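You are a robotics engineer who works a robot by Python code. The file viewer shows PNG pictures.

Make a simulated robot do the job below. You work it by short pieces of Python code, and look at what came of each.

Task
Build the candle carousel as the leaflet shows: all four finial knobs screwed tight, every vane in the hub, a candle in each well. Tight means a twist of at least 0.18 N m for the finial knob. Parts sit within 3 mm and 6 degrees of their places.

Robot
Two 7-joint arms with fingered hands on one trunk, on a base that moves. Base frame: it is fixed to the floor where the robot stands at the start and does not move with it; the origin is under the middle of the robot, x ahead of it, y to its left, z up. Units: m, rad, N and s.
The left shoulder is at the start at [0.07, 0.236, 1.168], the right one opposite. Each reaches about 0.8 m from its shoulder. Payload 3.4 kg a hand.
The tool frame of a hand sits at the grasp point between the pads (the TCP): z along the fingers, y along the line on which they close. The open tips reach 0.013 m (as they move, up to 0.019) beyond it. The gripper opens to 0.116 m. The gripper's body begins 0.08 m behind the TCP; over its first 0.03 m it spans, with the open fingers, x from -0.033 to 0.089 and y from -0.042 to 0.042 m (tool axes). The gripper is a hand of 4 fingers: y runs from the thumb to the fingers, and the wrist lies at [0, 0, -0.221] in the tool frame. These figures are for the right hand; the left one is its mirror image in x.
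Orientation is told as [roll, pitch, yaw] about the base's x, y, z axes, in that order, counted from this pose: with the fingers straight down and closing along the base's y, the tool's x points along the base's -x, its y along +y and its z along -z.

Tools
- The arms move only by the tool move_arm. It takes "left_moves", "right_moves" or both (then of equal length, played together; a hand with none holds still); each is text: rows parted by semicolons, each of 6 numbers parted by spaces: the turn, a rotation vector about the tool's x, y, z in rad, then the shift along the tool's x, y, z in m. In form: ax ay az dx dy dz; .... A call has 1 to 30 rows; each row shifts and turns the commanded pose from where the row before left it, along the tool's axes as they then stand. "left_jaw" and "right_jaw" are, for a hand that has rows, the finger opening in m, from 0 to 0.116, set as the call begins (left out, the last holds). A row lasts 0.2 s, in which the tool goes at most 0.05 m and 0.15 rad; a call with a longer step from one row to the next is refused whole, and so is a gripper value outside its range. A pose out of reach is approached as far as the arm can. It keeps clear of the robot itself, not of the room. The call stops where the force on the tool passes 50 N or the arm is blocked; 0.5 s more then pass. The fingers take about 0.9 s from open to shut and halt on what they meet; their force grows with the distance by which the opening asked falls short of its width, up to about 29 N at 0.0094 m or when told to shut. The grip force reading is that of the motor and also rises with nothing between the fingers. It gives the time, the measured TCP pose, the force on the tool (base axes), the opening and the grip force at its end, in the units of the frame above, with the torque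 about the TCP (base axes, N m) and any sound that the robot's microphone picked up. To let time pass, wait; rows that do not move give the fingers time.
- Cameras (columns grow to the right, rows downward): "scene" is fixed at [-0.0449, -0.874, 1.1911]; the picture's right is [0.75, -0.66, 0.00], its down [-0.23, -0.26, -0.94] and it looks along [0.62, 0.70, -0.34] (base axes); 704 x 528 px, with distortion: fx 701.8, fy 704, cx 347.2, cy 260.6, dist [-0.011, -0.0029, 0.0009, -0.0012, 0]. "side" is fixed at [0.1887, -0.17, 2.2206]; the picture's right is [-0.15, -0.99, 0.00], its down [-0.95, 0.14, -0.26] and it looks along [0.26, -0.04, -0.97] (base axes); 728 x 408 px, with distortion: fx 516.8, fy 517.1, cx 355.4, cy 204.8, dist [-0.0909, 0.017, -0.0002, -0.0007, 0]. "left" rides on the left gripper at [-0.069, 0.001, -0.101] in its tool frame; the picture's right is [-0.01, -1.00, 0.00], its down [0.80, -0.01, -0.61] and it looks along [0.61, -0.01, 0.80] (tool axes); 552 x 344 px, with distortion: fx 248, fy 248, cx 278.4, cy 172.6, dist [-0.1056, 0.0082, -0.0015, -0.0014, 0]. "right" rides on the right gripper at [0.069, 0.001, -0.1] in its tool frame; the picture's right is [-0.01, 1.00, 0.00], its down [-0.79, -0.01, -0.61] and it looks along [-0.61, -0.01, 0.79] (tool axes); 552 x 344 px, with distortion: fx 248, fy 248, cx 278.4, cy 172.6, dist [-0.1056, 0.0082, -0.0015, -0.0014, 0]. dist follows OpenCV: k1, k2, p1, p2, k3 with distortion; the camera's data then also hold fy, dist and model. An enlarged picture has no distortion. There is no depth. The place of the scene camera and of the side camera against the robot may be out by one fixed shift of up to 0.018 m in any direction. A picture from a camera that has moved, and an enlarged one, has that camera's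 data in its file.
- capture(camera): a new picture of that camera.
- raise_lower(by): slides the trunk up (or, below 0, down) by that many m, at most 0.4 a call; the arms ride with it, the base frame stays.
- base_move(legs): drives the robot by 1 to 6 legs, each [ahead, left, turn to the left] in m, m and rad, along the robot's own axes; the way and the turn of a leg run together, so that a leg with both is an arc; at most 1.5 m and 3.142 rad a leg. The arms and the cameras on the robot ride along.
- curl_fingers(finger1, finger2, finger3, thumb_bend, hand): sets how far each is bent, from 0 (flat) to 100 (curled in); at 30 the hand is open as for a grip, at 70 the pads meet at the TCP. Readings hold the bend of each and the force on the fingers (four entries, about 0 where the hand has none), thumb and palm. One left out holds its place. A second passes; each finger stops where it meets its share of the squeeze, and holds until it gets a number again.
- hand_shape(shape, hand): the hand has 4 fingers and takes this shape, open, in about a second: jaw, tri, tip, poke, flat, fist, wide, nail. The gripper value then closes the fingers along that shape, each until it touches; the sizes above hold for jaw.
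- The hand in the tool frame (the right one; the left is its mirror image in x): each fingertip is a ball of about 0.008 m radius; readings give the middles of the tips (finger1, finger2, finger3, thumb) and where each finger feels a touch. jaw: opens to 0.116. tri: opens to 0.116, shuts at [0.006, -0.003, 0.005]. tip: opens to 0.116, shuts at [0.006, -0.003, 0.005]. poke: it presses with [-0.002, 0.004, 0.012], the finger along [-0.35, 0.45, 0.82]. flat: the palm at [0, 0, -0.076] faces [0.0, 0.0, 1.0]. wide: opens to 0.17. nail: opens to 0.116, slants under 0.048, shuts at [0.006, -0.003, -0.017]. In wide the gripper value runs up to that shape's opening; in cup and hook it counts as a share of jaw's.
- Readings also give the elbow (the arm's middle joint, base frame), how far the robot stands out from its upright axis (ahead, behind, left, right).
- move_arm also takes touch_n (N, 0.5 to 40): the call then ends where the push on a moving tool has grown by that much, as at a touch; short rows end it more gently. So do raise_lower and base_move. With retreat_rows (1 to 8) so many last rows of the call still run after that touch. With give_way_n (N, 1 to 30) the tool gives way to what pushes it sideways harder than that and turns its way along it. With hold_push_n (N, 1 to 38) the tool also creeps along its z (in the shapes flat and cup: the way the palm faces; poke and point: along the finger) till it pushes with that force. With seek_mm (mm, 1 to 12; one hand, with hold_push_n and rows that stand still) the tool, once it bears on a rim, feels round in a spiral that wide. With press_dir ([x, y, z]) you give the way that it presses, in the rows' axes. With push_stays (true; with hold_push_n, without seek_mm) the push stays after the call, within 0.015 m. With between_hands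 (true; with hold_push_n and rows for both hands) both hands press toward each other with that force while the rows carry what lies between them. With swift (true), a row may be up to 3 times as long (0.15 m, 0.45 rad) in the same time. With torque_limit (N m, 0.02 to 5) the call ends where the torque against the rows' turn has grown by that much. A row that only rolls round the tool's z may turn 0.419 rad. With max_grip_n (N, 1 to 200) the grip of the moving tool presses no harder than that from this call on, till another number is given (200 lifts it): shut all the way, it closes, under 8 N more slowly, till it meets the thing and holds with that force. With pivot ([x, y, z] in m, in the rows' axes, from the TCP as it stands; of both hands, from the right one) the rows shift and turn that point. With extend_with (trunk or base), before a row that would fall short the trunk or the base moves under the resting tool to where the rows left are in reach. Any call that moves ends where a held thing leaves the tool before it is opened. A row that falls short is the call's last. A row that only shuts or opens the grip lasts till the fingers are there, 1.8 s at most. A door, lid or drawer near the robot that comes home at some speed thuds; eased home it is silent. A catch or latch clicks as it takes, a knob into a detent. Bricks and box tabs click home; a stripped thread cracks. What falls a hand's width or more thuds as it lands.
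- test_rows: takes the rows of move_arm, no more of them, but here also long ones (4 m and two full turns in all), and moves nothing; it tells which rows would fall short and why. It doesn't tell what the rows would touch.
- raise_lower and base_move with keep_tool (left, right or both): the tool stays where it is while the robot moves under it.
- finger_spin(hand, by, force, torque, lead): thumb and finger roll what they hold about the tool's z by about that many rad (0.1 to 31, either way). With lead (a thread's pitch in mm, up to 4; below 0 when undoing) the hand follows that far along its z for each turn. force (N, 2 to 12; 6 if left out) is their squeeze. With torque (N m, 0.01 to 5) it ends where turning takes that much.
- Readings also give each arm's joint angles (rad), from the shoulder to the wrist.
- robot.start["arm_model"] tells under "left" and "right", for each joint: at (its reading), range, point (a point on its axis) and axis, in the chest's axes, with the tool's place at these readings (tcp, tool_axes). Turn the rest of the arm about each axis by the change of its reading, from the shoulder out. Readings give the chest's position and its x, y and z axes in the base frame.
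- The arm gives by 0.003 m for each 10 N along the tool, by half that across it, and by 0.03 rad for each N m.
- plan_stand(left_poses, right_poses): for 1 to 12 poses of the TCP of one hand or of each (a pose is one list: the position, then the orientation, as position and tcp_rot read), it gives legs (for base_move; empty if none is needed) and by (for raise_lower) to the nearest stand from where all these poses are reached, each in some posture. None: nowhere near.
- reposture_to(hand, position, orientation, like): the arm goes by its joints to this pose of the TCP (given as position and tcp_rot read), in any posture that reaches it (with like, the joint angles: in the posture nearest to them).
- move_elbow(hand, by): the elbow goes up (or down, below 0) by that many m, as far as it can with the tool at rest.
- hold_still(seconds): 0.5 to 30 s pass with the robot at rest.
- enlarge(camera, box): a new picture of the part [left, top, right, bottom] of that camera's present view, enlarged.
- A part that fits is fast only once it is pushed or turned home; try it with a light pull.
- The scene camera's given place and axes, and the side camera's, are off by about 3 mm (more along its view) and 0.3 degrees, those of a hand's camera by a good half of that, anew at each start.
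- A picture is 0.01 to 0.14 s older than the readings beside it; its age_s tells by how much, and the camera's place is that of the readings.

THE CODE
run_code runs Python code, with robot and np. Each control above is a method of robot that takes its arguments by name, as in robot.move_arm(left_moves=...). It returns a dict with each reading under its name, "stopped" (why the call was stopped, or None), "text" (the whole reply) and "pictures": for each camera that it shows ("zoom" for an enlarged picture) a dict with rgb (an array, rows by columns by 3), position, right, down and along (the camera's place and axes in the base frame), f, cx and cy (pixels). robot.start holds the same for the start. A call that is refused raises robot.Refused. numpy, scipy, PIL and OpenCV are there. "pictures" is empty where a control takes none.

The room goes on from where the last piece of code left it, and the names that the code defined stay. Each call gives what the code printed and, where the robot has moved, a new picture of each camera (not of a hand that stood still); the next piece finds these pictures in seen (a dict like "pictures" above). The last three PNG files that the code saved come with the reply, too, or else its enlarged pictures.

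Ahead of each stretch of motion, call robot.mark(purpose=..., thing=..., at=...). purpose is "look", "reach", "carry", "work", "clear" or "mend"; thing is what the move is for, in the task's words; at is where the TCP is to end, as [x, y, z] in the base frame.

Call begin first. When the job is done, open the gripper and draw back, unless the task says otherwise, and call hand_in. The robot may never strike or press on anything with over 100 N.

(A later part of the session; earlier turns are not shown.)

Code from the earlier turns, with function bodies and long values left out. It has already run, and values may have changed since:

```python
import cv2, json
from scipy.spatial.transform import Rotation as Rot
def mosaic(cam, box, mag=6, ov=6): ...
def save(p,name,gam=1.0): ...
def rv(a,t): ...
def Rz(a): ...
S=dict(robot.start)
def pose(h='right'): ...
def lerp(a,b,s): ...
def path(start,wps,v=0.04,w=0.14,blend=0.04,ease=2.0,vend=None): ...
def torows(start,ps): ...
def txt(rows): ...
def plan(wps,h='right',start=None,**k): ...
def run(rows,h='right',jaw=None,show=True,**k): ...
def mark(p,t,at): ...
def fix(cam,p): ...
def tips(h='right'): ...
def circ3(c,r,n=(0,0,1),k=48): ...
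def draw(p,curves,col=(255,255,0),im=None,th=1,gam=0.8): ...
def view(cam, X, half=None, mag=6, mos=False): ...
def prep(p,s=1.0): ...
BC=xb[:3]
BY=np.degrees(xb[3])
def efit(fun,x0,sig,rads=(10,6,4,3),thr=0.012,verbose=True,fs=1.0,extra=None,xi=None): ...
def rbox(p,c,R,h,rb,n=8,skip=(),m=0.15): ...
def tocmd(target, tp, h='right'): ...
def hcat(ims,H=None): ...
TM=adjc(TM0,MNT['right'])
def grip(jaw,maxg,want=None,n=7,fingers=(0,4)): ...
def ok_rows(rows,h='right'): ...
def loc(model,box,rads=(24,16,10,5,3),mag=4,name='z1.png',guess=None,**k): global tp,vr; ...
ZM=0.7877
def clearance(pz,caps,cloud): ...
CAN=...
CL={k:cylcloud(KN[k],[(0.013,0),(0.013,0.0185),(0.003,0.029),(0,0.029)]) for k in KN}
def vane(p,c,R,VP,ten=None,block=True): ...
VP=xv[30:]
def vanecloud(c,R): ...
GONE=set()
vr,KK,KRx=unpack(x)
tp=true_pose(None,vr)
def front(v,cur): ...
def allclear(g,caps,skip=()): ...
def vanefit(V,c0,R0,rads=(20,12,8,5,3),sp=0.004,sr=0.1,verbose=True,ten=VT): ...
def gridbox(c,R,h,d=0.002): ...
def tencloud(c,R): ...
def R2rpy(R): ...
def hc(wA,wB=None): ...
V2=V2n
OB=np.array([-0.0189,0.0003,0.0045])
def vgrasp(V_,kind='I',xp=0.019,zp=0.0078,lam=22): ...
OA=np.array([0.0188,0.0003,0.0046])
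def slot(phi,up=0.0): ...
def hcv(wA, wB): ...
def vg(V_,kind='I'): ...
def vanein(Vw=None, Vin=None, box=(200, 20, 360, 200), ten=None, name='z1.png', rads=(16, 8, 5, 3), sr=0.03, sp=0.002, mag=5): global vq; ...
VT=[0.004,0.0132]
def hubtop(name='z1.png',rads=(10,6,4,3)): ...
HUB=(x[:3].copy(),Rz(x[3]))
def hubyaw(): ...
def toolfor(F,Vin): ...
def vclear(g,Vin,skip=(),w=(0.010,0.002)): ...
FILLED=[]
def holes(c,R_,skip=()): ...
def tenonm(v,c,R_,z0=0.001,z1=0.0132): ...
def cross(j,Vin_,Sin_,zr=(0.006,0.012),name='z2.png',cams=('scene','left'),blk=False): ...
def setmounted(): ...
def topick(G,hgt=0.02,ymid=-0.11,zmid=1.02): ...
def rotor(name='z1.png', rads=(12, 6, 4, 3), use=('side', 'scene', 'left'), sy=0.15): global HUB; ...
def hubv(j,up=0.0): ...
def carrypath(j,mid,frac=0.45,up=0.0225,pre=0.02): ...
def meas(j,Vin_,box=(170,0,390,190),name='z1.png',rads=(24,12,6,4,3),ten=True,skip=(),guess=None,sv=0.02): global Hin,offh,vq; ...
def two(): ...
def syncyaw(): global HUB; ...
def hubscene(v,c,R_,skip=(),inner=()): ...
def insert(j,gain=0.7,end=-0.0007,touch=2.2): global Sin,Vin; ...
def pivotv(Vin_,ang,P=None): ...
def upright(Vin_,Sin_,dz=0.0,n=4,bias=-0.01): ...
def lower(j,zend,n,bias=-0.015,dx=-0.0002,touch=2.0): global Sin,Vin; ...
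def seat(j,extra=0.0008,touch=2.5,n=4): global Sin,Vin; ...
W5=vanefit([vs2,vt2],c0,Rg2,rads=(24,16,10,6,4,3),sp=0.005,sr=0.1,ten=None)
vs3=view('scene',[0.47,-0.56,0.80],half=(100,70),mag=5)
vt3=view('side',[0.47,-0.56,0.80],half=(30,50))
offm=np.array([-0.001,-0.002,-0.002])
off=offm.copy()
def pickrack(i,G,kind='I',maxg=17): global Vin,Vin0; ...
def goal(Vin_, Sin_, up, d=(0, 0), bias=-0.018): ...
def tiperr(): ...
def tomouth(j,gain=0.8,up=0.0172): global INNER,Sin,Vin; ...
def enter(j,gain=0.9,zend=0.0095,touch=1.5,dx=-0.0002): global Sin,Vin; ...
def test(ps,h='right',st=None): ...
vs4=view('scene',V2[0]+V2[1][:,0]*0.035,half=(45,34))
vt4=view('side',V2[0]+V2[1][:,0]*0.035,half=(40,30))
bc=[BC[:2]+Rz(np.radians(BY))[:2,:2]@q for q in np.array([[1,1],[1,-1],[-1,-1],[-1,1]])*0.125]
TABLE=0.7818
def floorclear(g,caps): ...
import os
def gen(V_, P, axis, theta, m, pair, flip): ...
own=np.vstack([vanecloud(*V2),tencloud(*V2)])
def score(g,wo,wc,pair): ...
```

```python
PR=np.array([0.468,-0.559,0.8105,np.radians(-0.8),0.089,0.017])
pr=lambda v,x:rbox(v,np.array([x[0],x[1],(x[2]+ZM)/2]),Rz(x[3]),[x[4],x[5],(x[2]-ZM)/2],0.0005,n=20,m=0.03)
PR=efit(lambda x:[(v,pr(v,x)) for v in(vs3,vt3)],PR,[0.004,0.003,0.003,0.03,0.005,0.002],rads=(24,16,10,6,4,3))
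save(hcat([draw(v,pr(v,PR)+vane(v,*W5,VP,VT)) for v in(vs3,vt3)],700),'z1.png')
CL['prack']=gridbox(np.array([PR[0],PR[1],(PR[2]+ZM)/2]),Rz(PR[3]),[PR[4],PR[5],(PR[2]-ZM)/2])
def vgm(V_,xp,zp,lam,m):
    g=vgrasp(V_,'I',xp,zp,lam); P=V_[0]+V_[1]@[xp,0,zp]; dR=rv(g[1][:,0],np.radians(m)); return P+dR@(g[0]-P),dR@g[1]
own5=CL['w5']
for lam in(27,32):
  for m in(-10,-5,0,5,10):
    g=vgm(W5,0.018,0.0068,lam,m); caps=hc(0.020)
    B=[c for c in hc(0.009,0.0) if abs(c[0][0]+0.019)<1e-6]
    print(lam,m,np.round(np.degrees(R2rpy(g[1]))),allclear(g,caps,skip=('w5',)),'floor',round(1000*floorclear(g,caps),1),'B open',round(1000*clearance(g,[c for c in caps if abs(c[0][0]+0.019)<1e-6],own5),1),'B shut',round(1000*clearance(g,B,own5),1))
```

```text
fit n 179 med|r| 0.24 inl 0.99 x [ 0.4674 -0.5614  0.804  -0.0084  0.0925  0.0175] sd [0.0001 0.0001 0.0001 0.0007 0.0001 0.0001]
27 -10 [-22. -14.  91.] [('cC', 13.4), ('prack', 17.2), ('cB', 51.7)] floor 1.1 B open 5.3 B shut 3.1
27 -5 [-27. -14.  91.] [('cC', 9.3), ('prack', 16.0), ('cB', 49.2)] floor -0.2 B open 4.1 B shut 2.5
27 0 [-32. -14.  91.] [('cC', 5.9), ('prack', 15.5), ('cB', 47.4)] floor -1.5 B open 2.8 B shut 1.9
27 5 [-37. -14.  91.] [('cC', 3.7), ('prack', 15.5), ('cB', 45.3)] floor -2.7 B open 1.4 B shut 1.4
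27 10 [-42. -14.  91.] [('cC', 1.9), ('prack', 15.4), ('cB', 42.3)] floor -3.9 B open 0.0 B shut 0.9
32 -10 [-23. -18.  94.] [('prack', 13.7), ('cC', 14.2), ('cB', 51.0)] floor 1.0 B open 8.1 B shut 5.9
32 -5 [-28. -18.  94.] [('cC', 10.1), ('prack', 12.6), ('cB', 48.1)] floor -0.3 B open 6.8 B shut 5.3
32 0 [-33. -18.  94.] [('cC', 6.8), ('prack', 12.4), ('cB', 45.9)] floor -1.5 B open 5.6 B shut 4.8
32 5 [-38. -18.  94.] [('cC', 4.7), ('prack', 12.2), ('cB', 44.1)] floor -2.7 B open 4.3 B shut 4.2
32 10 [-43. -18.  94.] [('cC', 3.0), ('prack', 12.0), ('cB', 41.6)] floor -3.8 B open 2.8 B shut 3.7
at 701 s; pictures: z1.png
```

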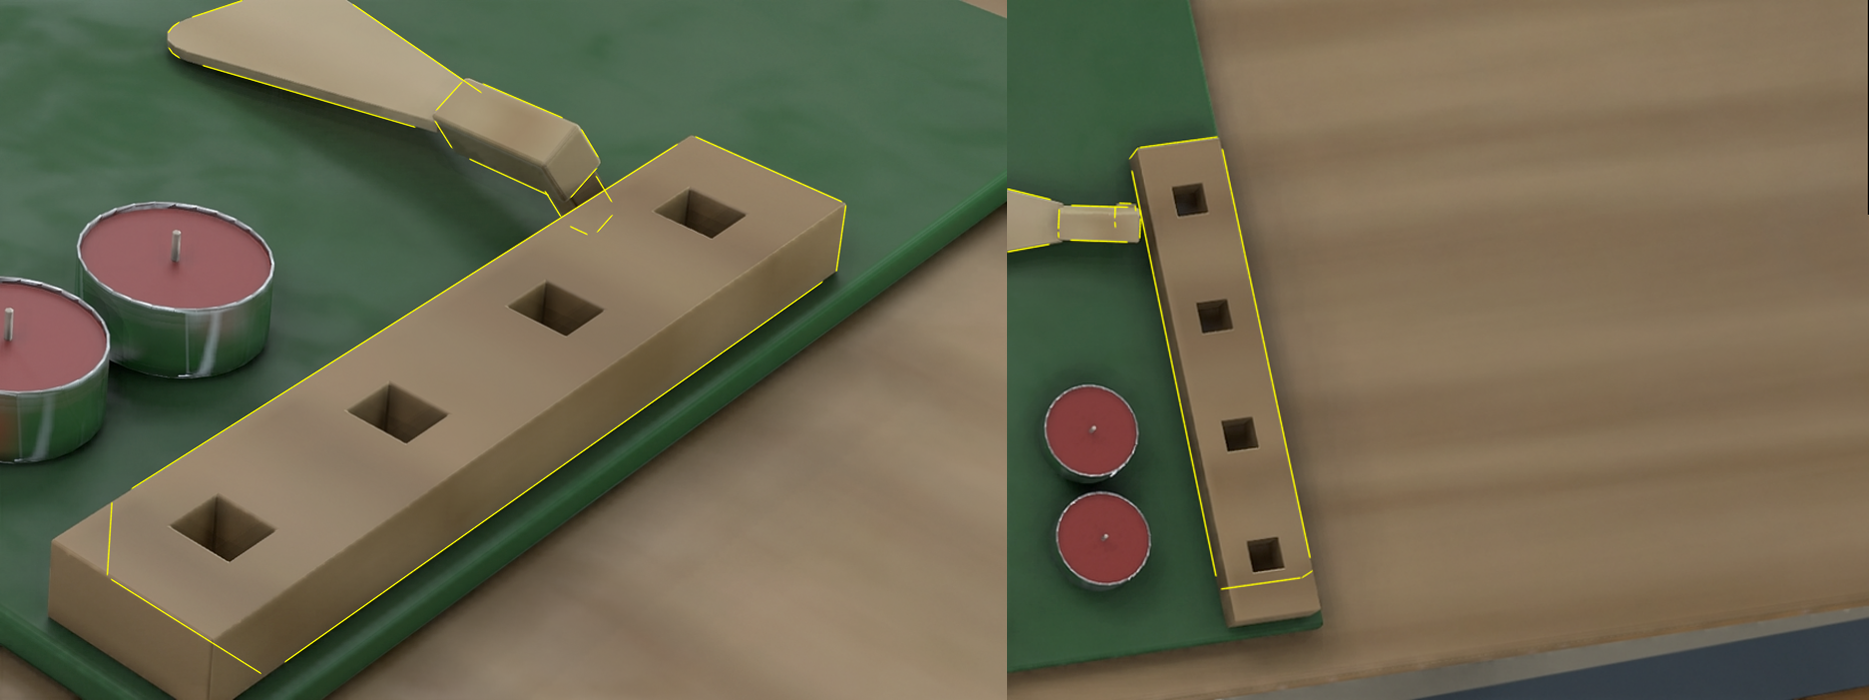

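```python
PR[0]=0.4599; PR[4]=0.100
CL['prack']=gridbox(np.array([PR[0],PR[1],(PR[2]+ZM)/2]),Rz(PR[3]),[PR[4],PR[5],(PR[2]-ZM)/2])
G=vgm(W5,0.0175,0.0072,27,-10); caps=hc(0.019); print(allclear(G,caps),1000*floorclear(G,caps))
ap=-G[1][:,2]-(-G[1][:,2]@W5[1][:,0])*W5[1][:,0]; ap/=np.linalg.norm(ap); print(ap)
for s in(0,0.003,0.006,0.01,0.015,0.022): print(s,allclear((G[0]+ap*s,G[1]),caps))
mark('clear','vane',pose()[0]+[0,0,0.045])
run([np.zeros(6)]*2,jaw=0.020); tips()
st=pose(); hov=(G[0]-offm+ap*0.022,G[1])
wps=[(st[0]+[0,0,0.05],st[1],0.018),(np.array([0.505,-0.08,1.07]),lerp(st,hov,0.35)[1],0.06),(hov[0]+ap*0.05+[0,0.02,0],hov[1],0.04),hov]
ps=path(st,wps,v=0.045,w=0.14)
for p_ in ps: print(np.round(p_[0],3),allclear(p_,hc(0.020)))
print(ok_rows(torows(st,ps)))
```

```text
[('w5', 2.4), ('cC', 13.9), ('prack', 17.2)] 1.7163804355789791
[-0.3     0.2245  0.9271]
0 [('w5', 2.4), ('cC', 13.9), ('prack', 17.2)]
0.003 [('w5', 1.8), ('cC', 15.1), ('prack', 19.2)]
0.006 [('w5', 1.8), ('cC', 16.5), ('prack', 20.7)]
0.01 [('w5', 3.0), ('cC', 18.9), ('prack', 23.0)]
0.015 [('w5', 6.0), ('cC', 22.2), ('prack', 25.7)]
0.022 [('w5', 11.5), ('cC', 27.4), ('prack', 29.2)]
t 702.6 stop: None | p [0.5114, 0.1075, 1.0318] rpy [ -0.2 -28.3 177.3] F [-0.1, -0.6, -0.7] M [-0.01, 0.02, 0.01] w 0.019 g 0.2
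   >> right joints allow a turn about the tool's z of: [3.665, -2.618]
tips tool [[0.0191, 0.0178, 0.0043], [-0.0188, 0.0172, 0.0038], [-0.0189, -0.0172, 0.004], [0.0188, -0.0175, 0.0051]] forces [0.0, 0.0, 0.0, 0.1, 0.1, 0.1]
[0.511 0.108 1.047] [('m3', 6.6), ('m4', 10.7), ('hubup', 16.3)]
[0.511 0.104 1.076] [('m3', 30.7), ('m4', 32.8), ('hubup', 43.0)]
[0.51  0.062 1.079] [('m4', 33.1), ('m3', 40.0), ('hubup', 48.7)]
[0.508 0.018 1.076] [('m4', 24.9), ('m5', 62.1), ('hubup', 67.3)]
[ 0.507 -0.026  1.073] [('m4', 29.3), ('m5', 77.1), ('hubup', 101.3)]
[ 0.506 -0.07   1.067] [('m4', 49.8), ('m5', 89.9), ('knobs', 123.2)]
[ 0.505 -0.112  1.053] [('m4', 77.6), ('m5', 110.3), ('knobs', 142.0)]
[ 0.506 -0.152  1.034] [('m4', 111.0), ('m5', 133.9), ('knobs', 160.7)]
[ 0.506 -0.192  1.015] [('m4', 147.9), ('m5', 160.6), ('v1', 179.9)]
[ 0.506 -0.232  0.995] [('v1', 160.1), ('w2', 176.3), ('cA', 186.6)]
[ 0.507 -0.271  0.975] [('v1', 147.0), ('cA', 155.1), ('w2', 174.6)]
[ 0.507 -0.311  0.956] [('cA', 126.4), ('v1', 137.8), ('cr0', 165.9)]
[ 0.507 -0.351  0.936] [('cA', 106.9), ('w5', 139.4), ('v1', 139.9)]
[ 0.508 -0.391  0.916] [('cA', 95.8), ('w5', 108.7), ('cC', 122.1)]
[ 0.508 -0.431  0.897] [('w5', 83.4), ('cC', 86.6), ('cA', 88.3)]
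[ 0.513 -0.466  0.871] [('w5', 52.9), ('cC', 55.5), ('prack', 71.7)]
[ 0.52  -0.483  0.848] [('w5', 26.1), ('cC', 36.6), ('prack', 44.4)]
[ 0.523 -0.491  0.836] [('w5', 12.8), ('cC', 29.0), ('prack', 31.8)]
True
at 703 s; pictures: scene, right, side
```

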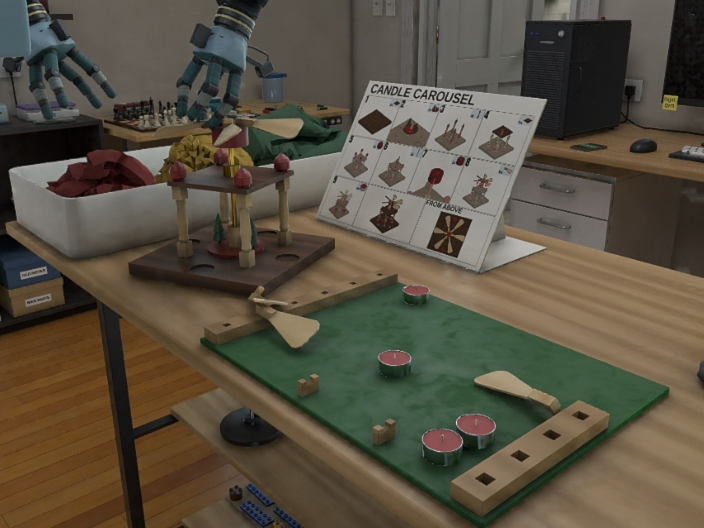

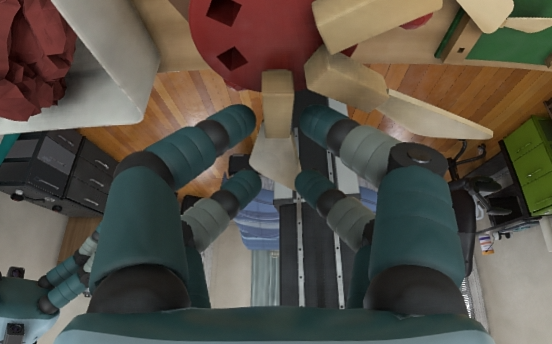

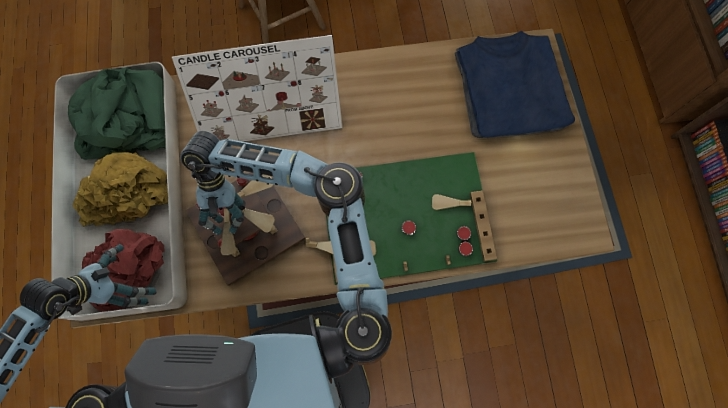

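```python
mark('reach','vane',G[0]-offm)
run(torows(st,ps)); tips()
def matm2(v): return front(v,pr(v,PR)+vane(v,*W5,VP,None)+[circ3(CAN[k]+[0,0,0.0155],0.0188,k=24) for k in CAN if k not in GONE])
def here2(model,box=(30,0,540,310),rads=(24,16,10,6,4,3)):
    global off
    p,R_=pose(); loc(model,box,rads=rads,mag=3,name=None,guess=(p+off,R_)); off=tp[0]-p
off=offm.copy(); here2(matm2); save(draw(vr,matm2(vr)),'z2.png')
Vin=vanein(W5,box=(190,10,370,200),ten=VT)
Vw=(tp[0]+tp[1]@Vin[0],tp[1]@Vin[1]); print(Vw[0],W5[0],np.degrees(Rot.from_matrix(W5[1].T@Vw[1]).as_rotvec()))
USEV=True; rotor(name='z3.png'); USEV=False
```

```text
t 707.6 stop: None | p [0.5249, -0.4918, 0.8373] rpy [-21.9 -13.9  91. ] F [0.3, 0.1, 0.1] M [0.01, 0.0, 0.02] w 0.0199 g 0.1
   >> right joints allow a turn about the tool's z of: [4.014, -1.92]
tips tool [[0.0191, 0.0178, 0.0043], [-0.019, 0.0181, 0.0051], [-0.0193, -0.0175, 0.0045], [0.0188, -0.0175, 0.0051]] forces [0.0, 0.1, 0.1, 0.1, 0.1, 0.1]
fit n 173 med|r| 0.35 inl 0.91 x [-0.0003  0.0029  0.0014 -0.0073 -0.001   0.0022] sd [0.0002 0.0001 0.0001 0.0008 0.0011 0.0007]
true-read [-1.4019  0.4057 -1.2448]
fit n 91 med|r| 0.26 inl 0.93 x [ 0.0495  0.0033  0.0247  0.0074 -0.0006 -0.003 ] sd [0.0001 0.     0.0003 0.0029 0.0019 0.0014]
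[ 0.5305 -0.5338  0.8011] [ 0.5303 -0.534   0.8015] [-0.4506 -0.0676 -0.0437]
fit n 1027 med|r| 1.1 inl 0.66 x [ 0.5632  0.1049  1.0114 -0.0697] sd [0.0001 0.0001 0.     0.0009]
hub [0.5632 0.1049 1.0114] yaw -3.99 was -3.57
at 708 s; pictures: scene, right, side, z2.png, z1.png
```

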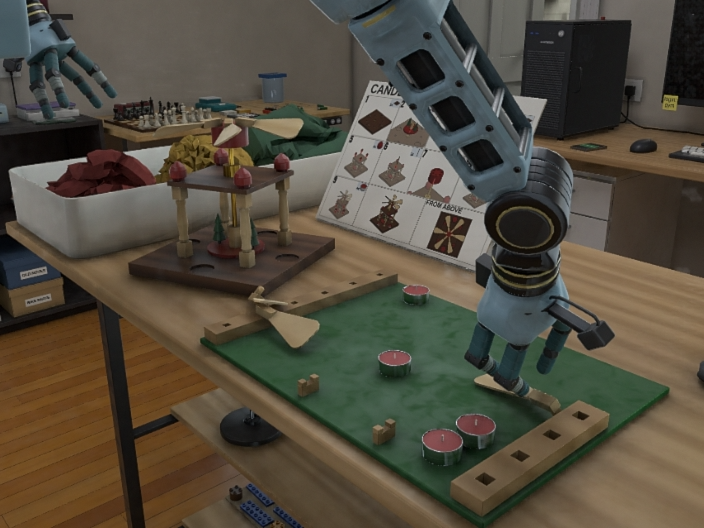

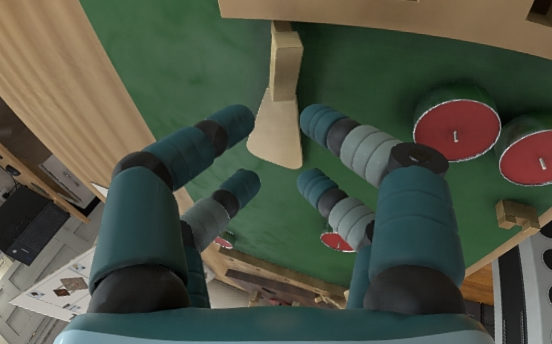

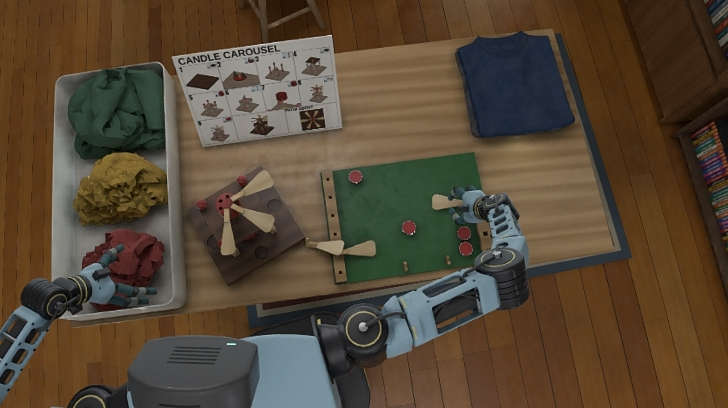

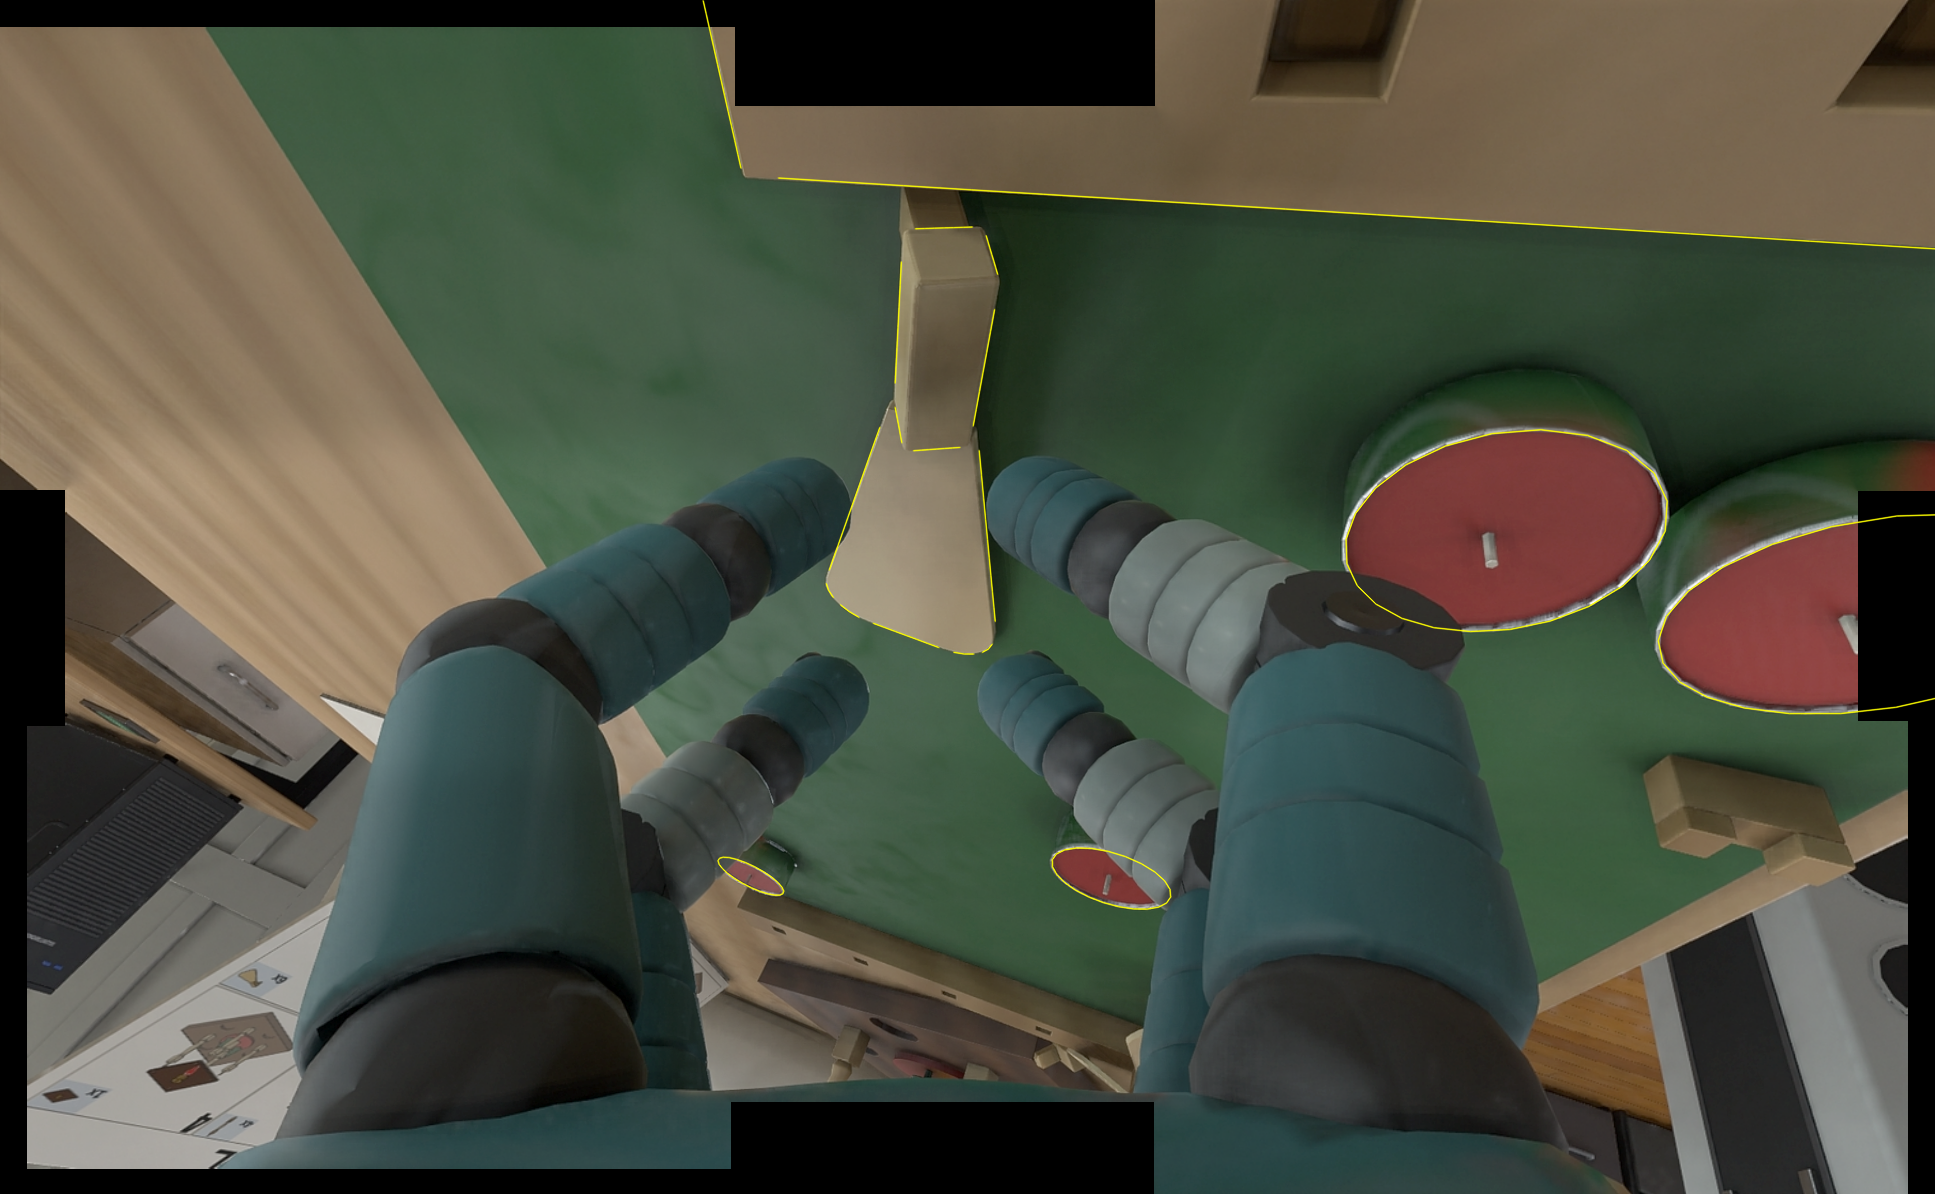

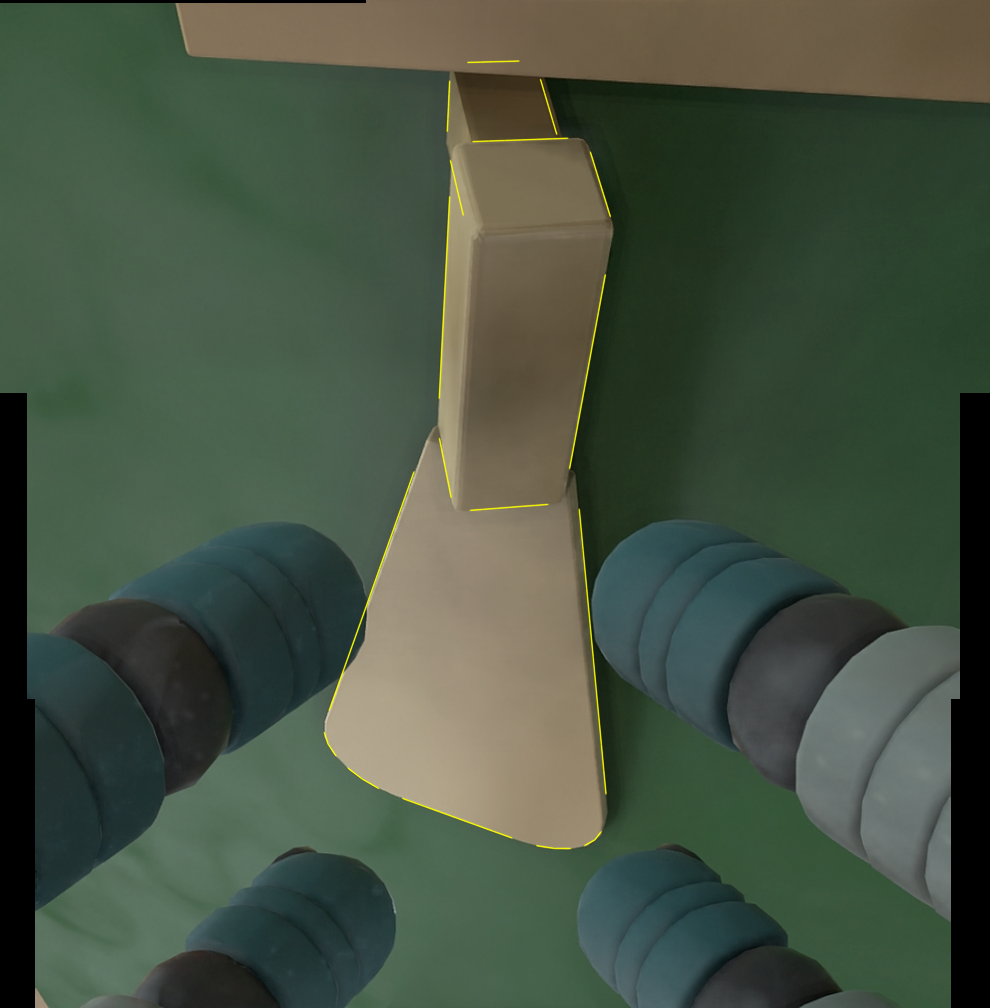

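```python
vs4=view('scene',V2[0]+V2[1][:,0]*0.035,half=(45,34)); prep(vs4)
vt4=view('side',V2[0]+V2[1][:,0]*0.05,half=(40,30)); prep(vt4)
V2n=vanefit([vs4,vt4],V2[0],V2[1],rads=(8,5,3),sp=0.003,sr=0.05,ten=VT)
print(V2n[0],np.round(V2n[1],3),'low',vanecloud(*V2n)[:,2].min())
from scipy.spatial import cKDTree
print('gap to v1',1000*cKDTree(CL['v1']).query(vanecloud(*V2n))[0].min())
save(hcat([draw(vs4,vane(vs4,*V2n,VP,VT),gam=0.6),draw(vt4,vane(vt4,*V2n,VP,VT),gam=0.6)],600),'z3.png')
tg=tocmd(G,tp)
mark('reach','vane',tg[0])
r=run(plan([(tg[0]+ap*0.012,tg[1],0.005),tg],v=0.007,ease=1.0),touch_n=2.5); tips()
here2(matm2,rads=(16,10,6,4,3)); Vin0=vanein(W5,box=(190,30,370,210),ten=None)
print('pair A in vane',1000*Vin0[1].T@(OA-Vin0[0]), 'floor',1000*floorclear(tp,hc(0.02)))
```

```text
fit n 191 med|r| 0.42 inl 0.9 x [ 0.486  -0.0641  0.793   0.0019  0.0017  0.0009] sd [0.0001 0.0001 0.0001 0.0019 0.0037 0.0022]
[ 0.486  -0.0641  0.793 ] [[-0.309 -0.616 -0.725]
 [-0.9    0.435  0.014]
 [ 0.306  0.657 -0.689]] low 0.779143762687843
gap to v1 1.5284140280693408
t 709.4 stop: None | p [0.53, -0.4973, 0.8159] rpy [-21.8 -14.   91. ] F [0.1, 0.9, -0.1] M [-0.02, -0.01, 0.01] w 0.0199 g 0.1
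   >> right joints allow a turn about the tool's z of: [4.189, -1.92]
tips tool [[0.0191, 0.0178, 0.0043], [-0.019, 0.0181, 0.0051], [-0.0193, -0.0175, 0.0045], [0.0188, -0.0175, 0.0051]] forces [0.0, 0.1, 0.0, 0.1, 0.0, 0.0]
fit n 175 med|r| 0.46 inl 0.9 x [ 0.0006 -0.0012  0.0005 -0.0073 -0.0017  0.0017] sd [0.0002 0.0001 0.0001 0.0006 0.0009 0.0008]
true-read [-0.841  -1.2755 -1.3806]
fit n 68 med|r| 0.27 inl 0.99 x [ 0.0372  0.0012  0.005   0.0072 -0.0014 -0.0014] sd [0.0001 0.     0.0003 0.0057 0.0018 0.0027]
pair A in vane [16.3482 -0.8698  8.4775] floor 2.6213219269165533
at 709 s; pictures: scene, right, side, z3.png, z1.png
```

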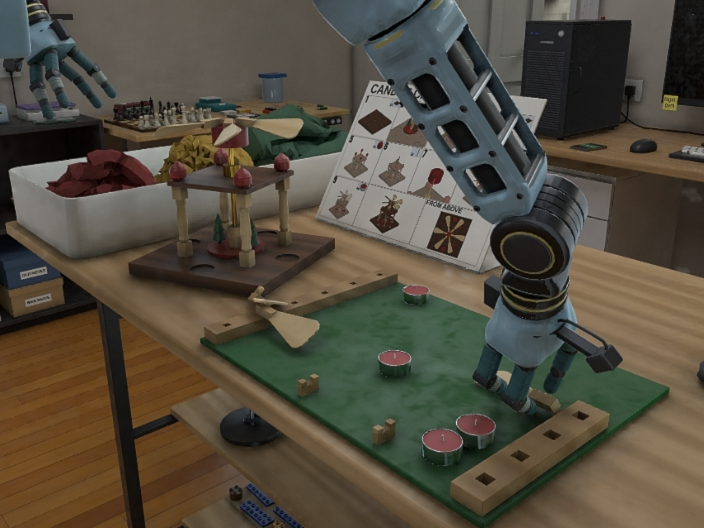

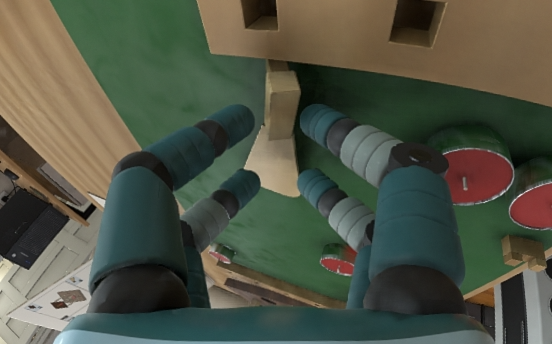

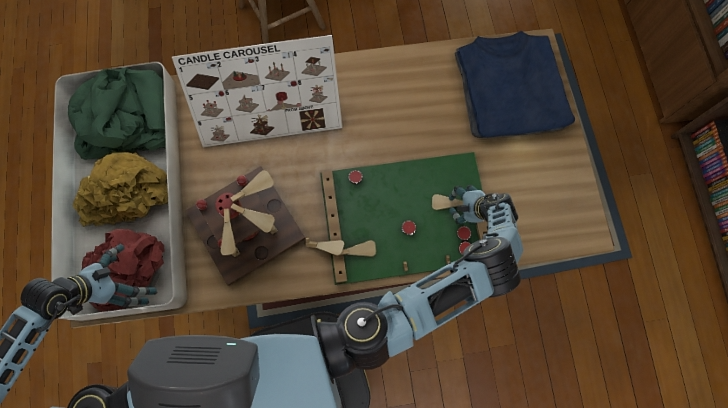

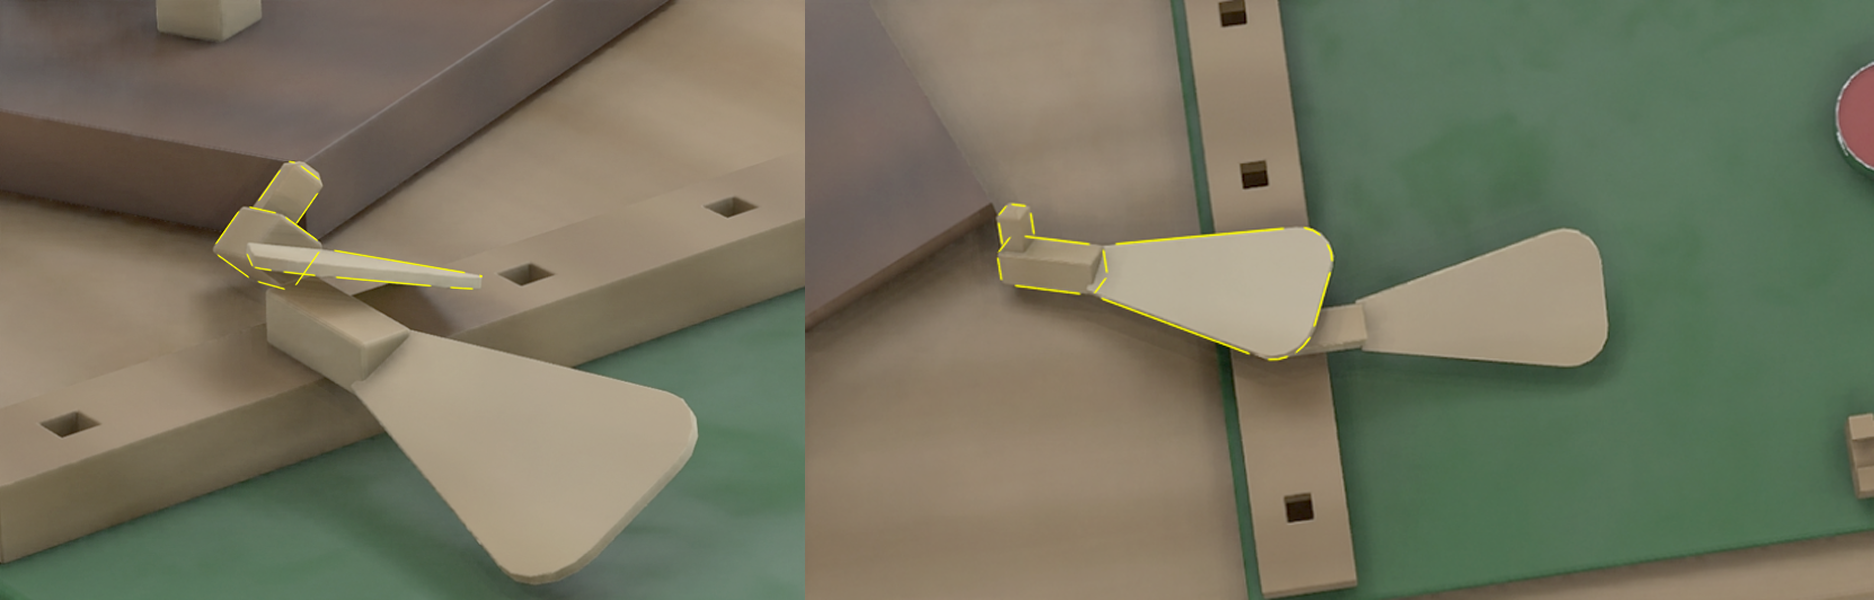

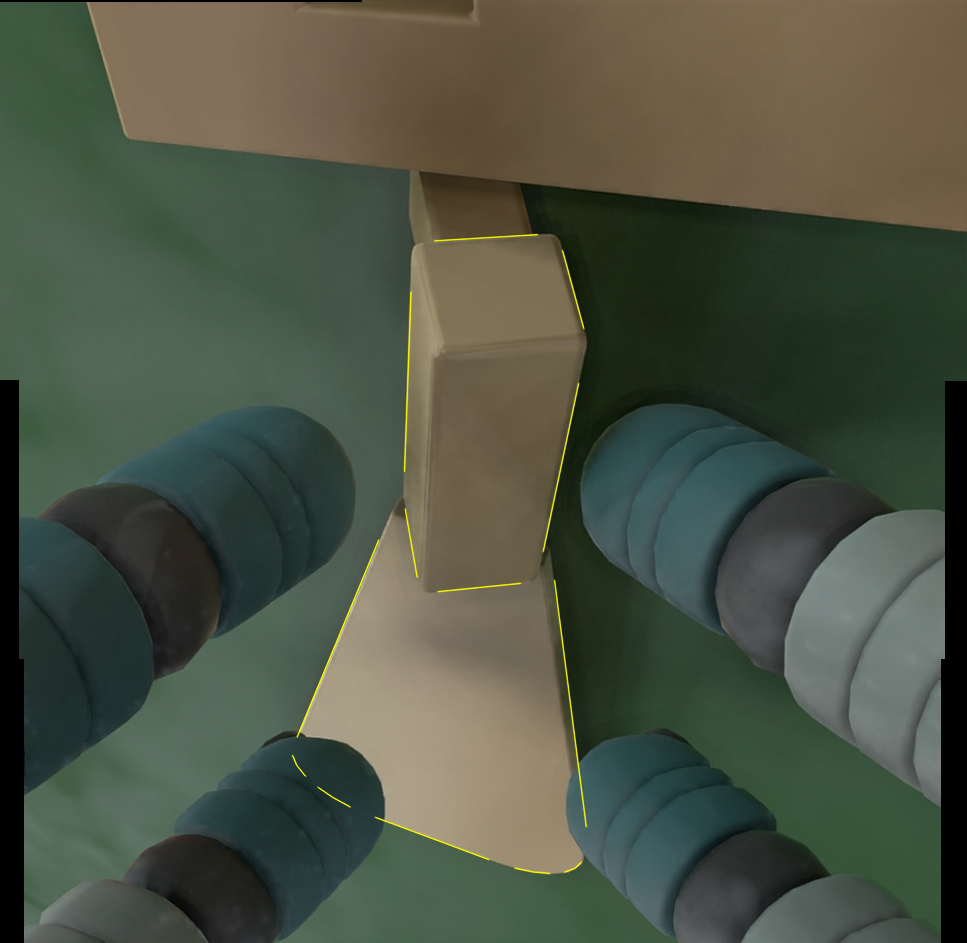

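```python
st=pose(); dv=W5[1]@np.array([0.0005,0.0004,-0.0021])
run(torows(st,[(st[0]+dv*s,st[1]) for s in(0.6,1)]),touch_n=2.5)
Vin0=vanein(Vin=Vin0,box=(190,30,370,210),ten=None,rads=(30,20,12,6,4,3),name=None)
e=1000*Vin0[1].T@(OA-Vin0[0]); print('pair A in vane',e)
if 5<e[2]<7.6:
    grip(0.003,15,n=6); print(S.get('right_touch'))
    vq=fix('right',mosaic('right',[190,30,370,210],mag=5)); vq.update(TM); prep(vq)
    save(draw(vq,vane(vq,*Vin0,VP,None)),'z1.png')
```

```text
t 710.7 stop: None | p [0.5307, -0.4961, 0.8129] rpy [-21.8 -14.   91. ] F [0.0, 0.6, 0.0] M [0.0, 0.02, -0.01] w 0.0199 g 0.2
   >> right joints allow a turn about the tool's z of: [4.189, -1.92]
fit n 72 med|r| 0.27 inl 1.0 x [ 0.0364  0.0012  0.0025 -0.0016 -0.0003  0.0005] sd [0.0001 0.     0.0003 0.004  0.0016 0.0022]
pair A in vane [16.7505 -0.5081  5.9461]
t 712.7 stop: None | p [0.5303, -0.4965, 0.813] rpy [-21.8 -14.   91. ] F [-0.1, 0.0, 0.6] M [0.01, 0.0, 0.02] w 0.008 g 14.7
   >> right joints allow a turn about the tool's z of: [4.189, -1.92]
tips tool [[0.0192, 0.0114, 0.0035], [-0.0195, 0.0064, 0.0019], [-0.0189, -0.0054, 0.0022], [0.0185, -0.011, 0.0039]] forces [14.0, 0.1, 0.0, 0.1, 14.1, 0.0]
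[[0.0192, 0.006, 0.0026], None, None, [0.0182, -0.0063, 0.0042]]
at 713 s; pictures: scene, right, side, z1.png
```

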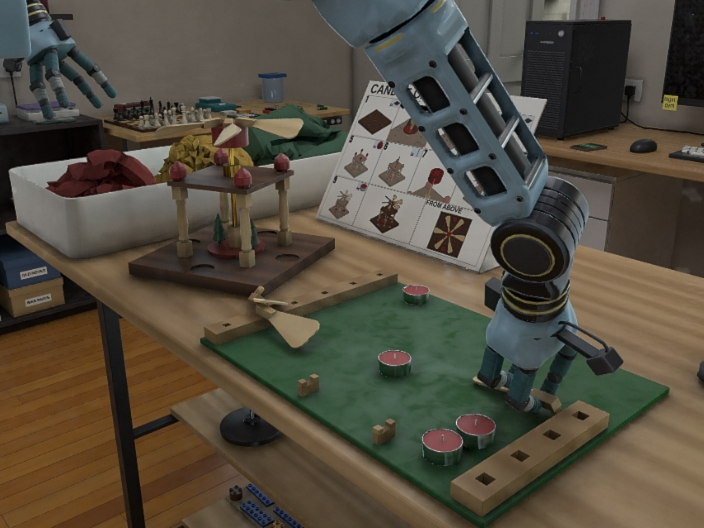

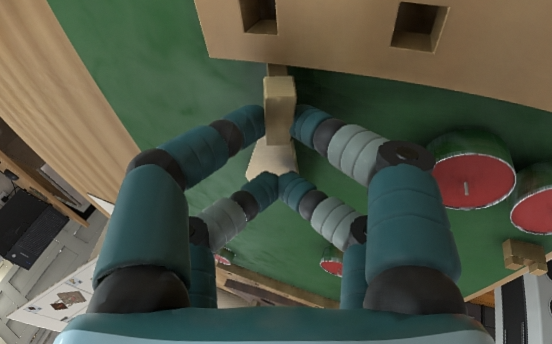

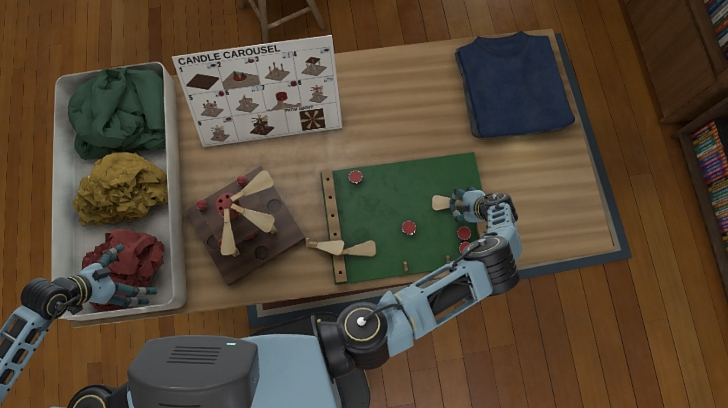

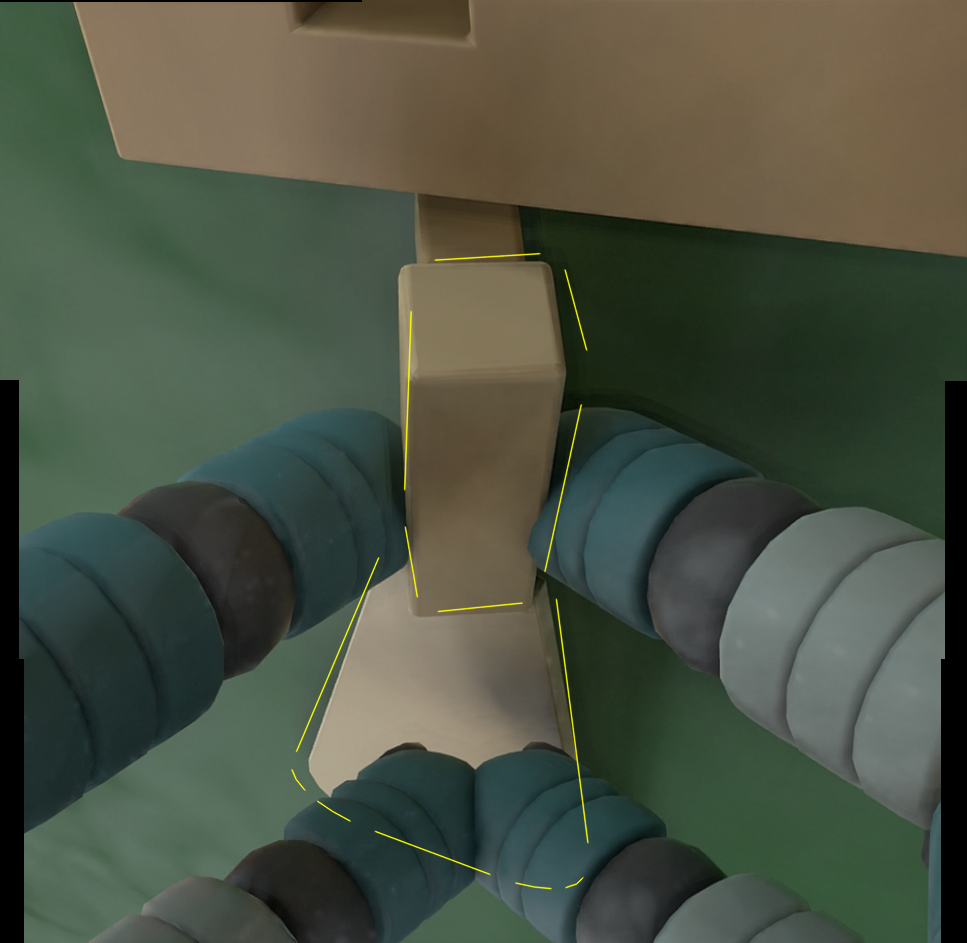

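```python
st=pose(); mark('carry','vane',HUB[0])
run(plan([(st[0]+[0,0.004,0.03],st[1])],v=0.012,ease=1.0),touch_n=4); tips()
Pp=np.array([0.019,0.0003,0.004]); dR=Vin0[1]@rv([1,0,0],np.radians(7))@Vin0[1].T
Vg=(Pp+dR@(Vin0[0]-Pp)+[0,-0.0005,-0.0005],dR@Vin0[1])
Vin=vanein(Vin=Vg,box=(190,30,370,210),ten=VT,rads=(24,16,10,6,4,3),sr=0.08)
print('rot vs nominal',np.degrees(Rot.from_matrix(vg((np.zeros(3),np.eye(3)))[1]@Vin[1]).as_rotvec()),'pair A in vane',1000*Vin[1].T@(OA-Vin[0]))
GONE.add('w5')
```

```text
t 714.4 stop: None | p [0.5312, -0.4959, 0.8439] rpy [-21.8 -14.   91. ] F [-0.6, -0.8, 0.0] M [0.0, 0.03, -0.02] w 0.008 g 14.6
   >> right joints allow a turn about the tool's z of: [4.014, -1.92]
tips tool [[0.0192, 0.0114, 0.0035], [-0.0195, 0.0064, 0.0019], [-0.0189, -0.0054, 0.0022], [0.0185, -0.011, 0.0039]] forces [13.9, 0.0, 0.0, 0.0, 13.8, 0.0]
fit n 77 med|r| 0.47 inl 0.78 x [ 0.0361  0.0004  0.0016  0.0019  0.019  -0.0488] sd [0.0001 0.     0.0003 0.003  0.0023 0.0016]
rot vs nominal [-3.5199  0.4003 -2.3074] pair A in vane [16.758   0.2907  5.285 ]
at 714 s; pictures: scene, right, side, z1.png
```

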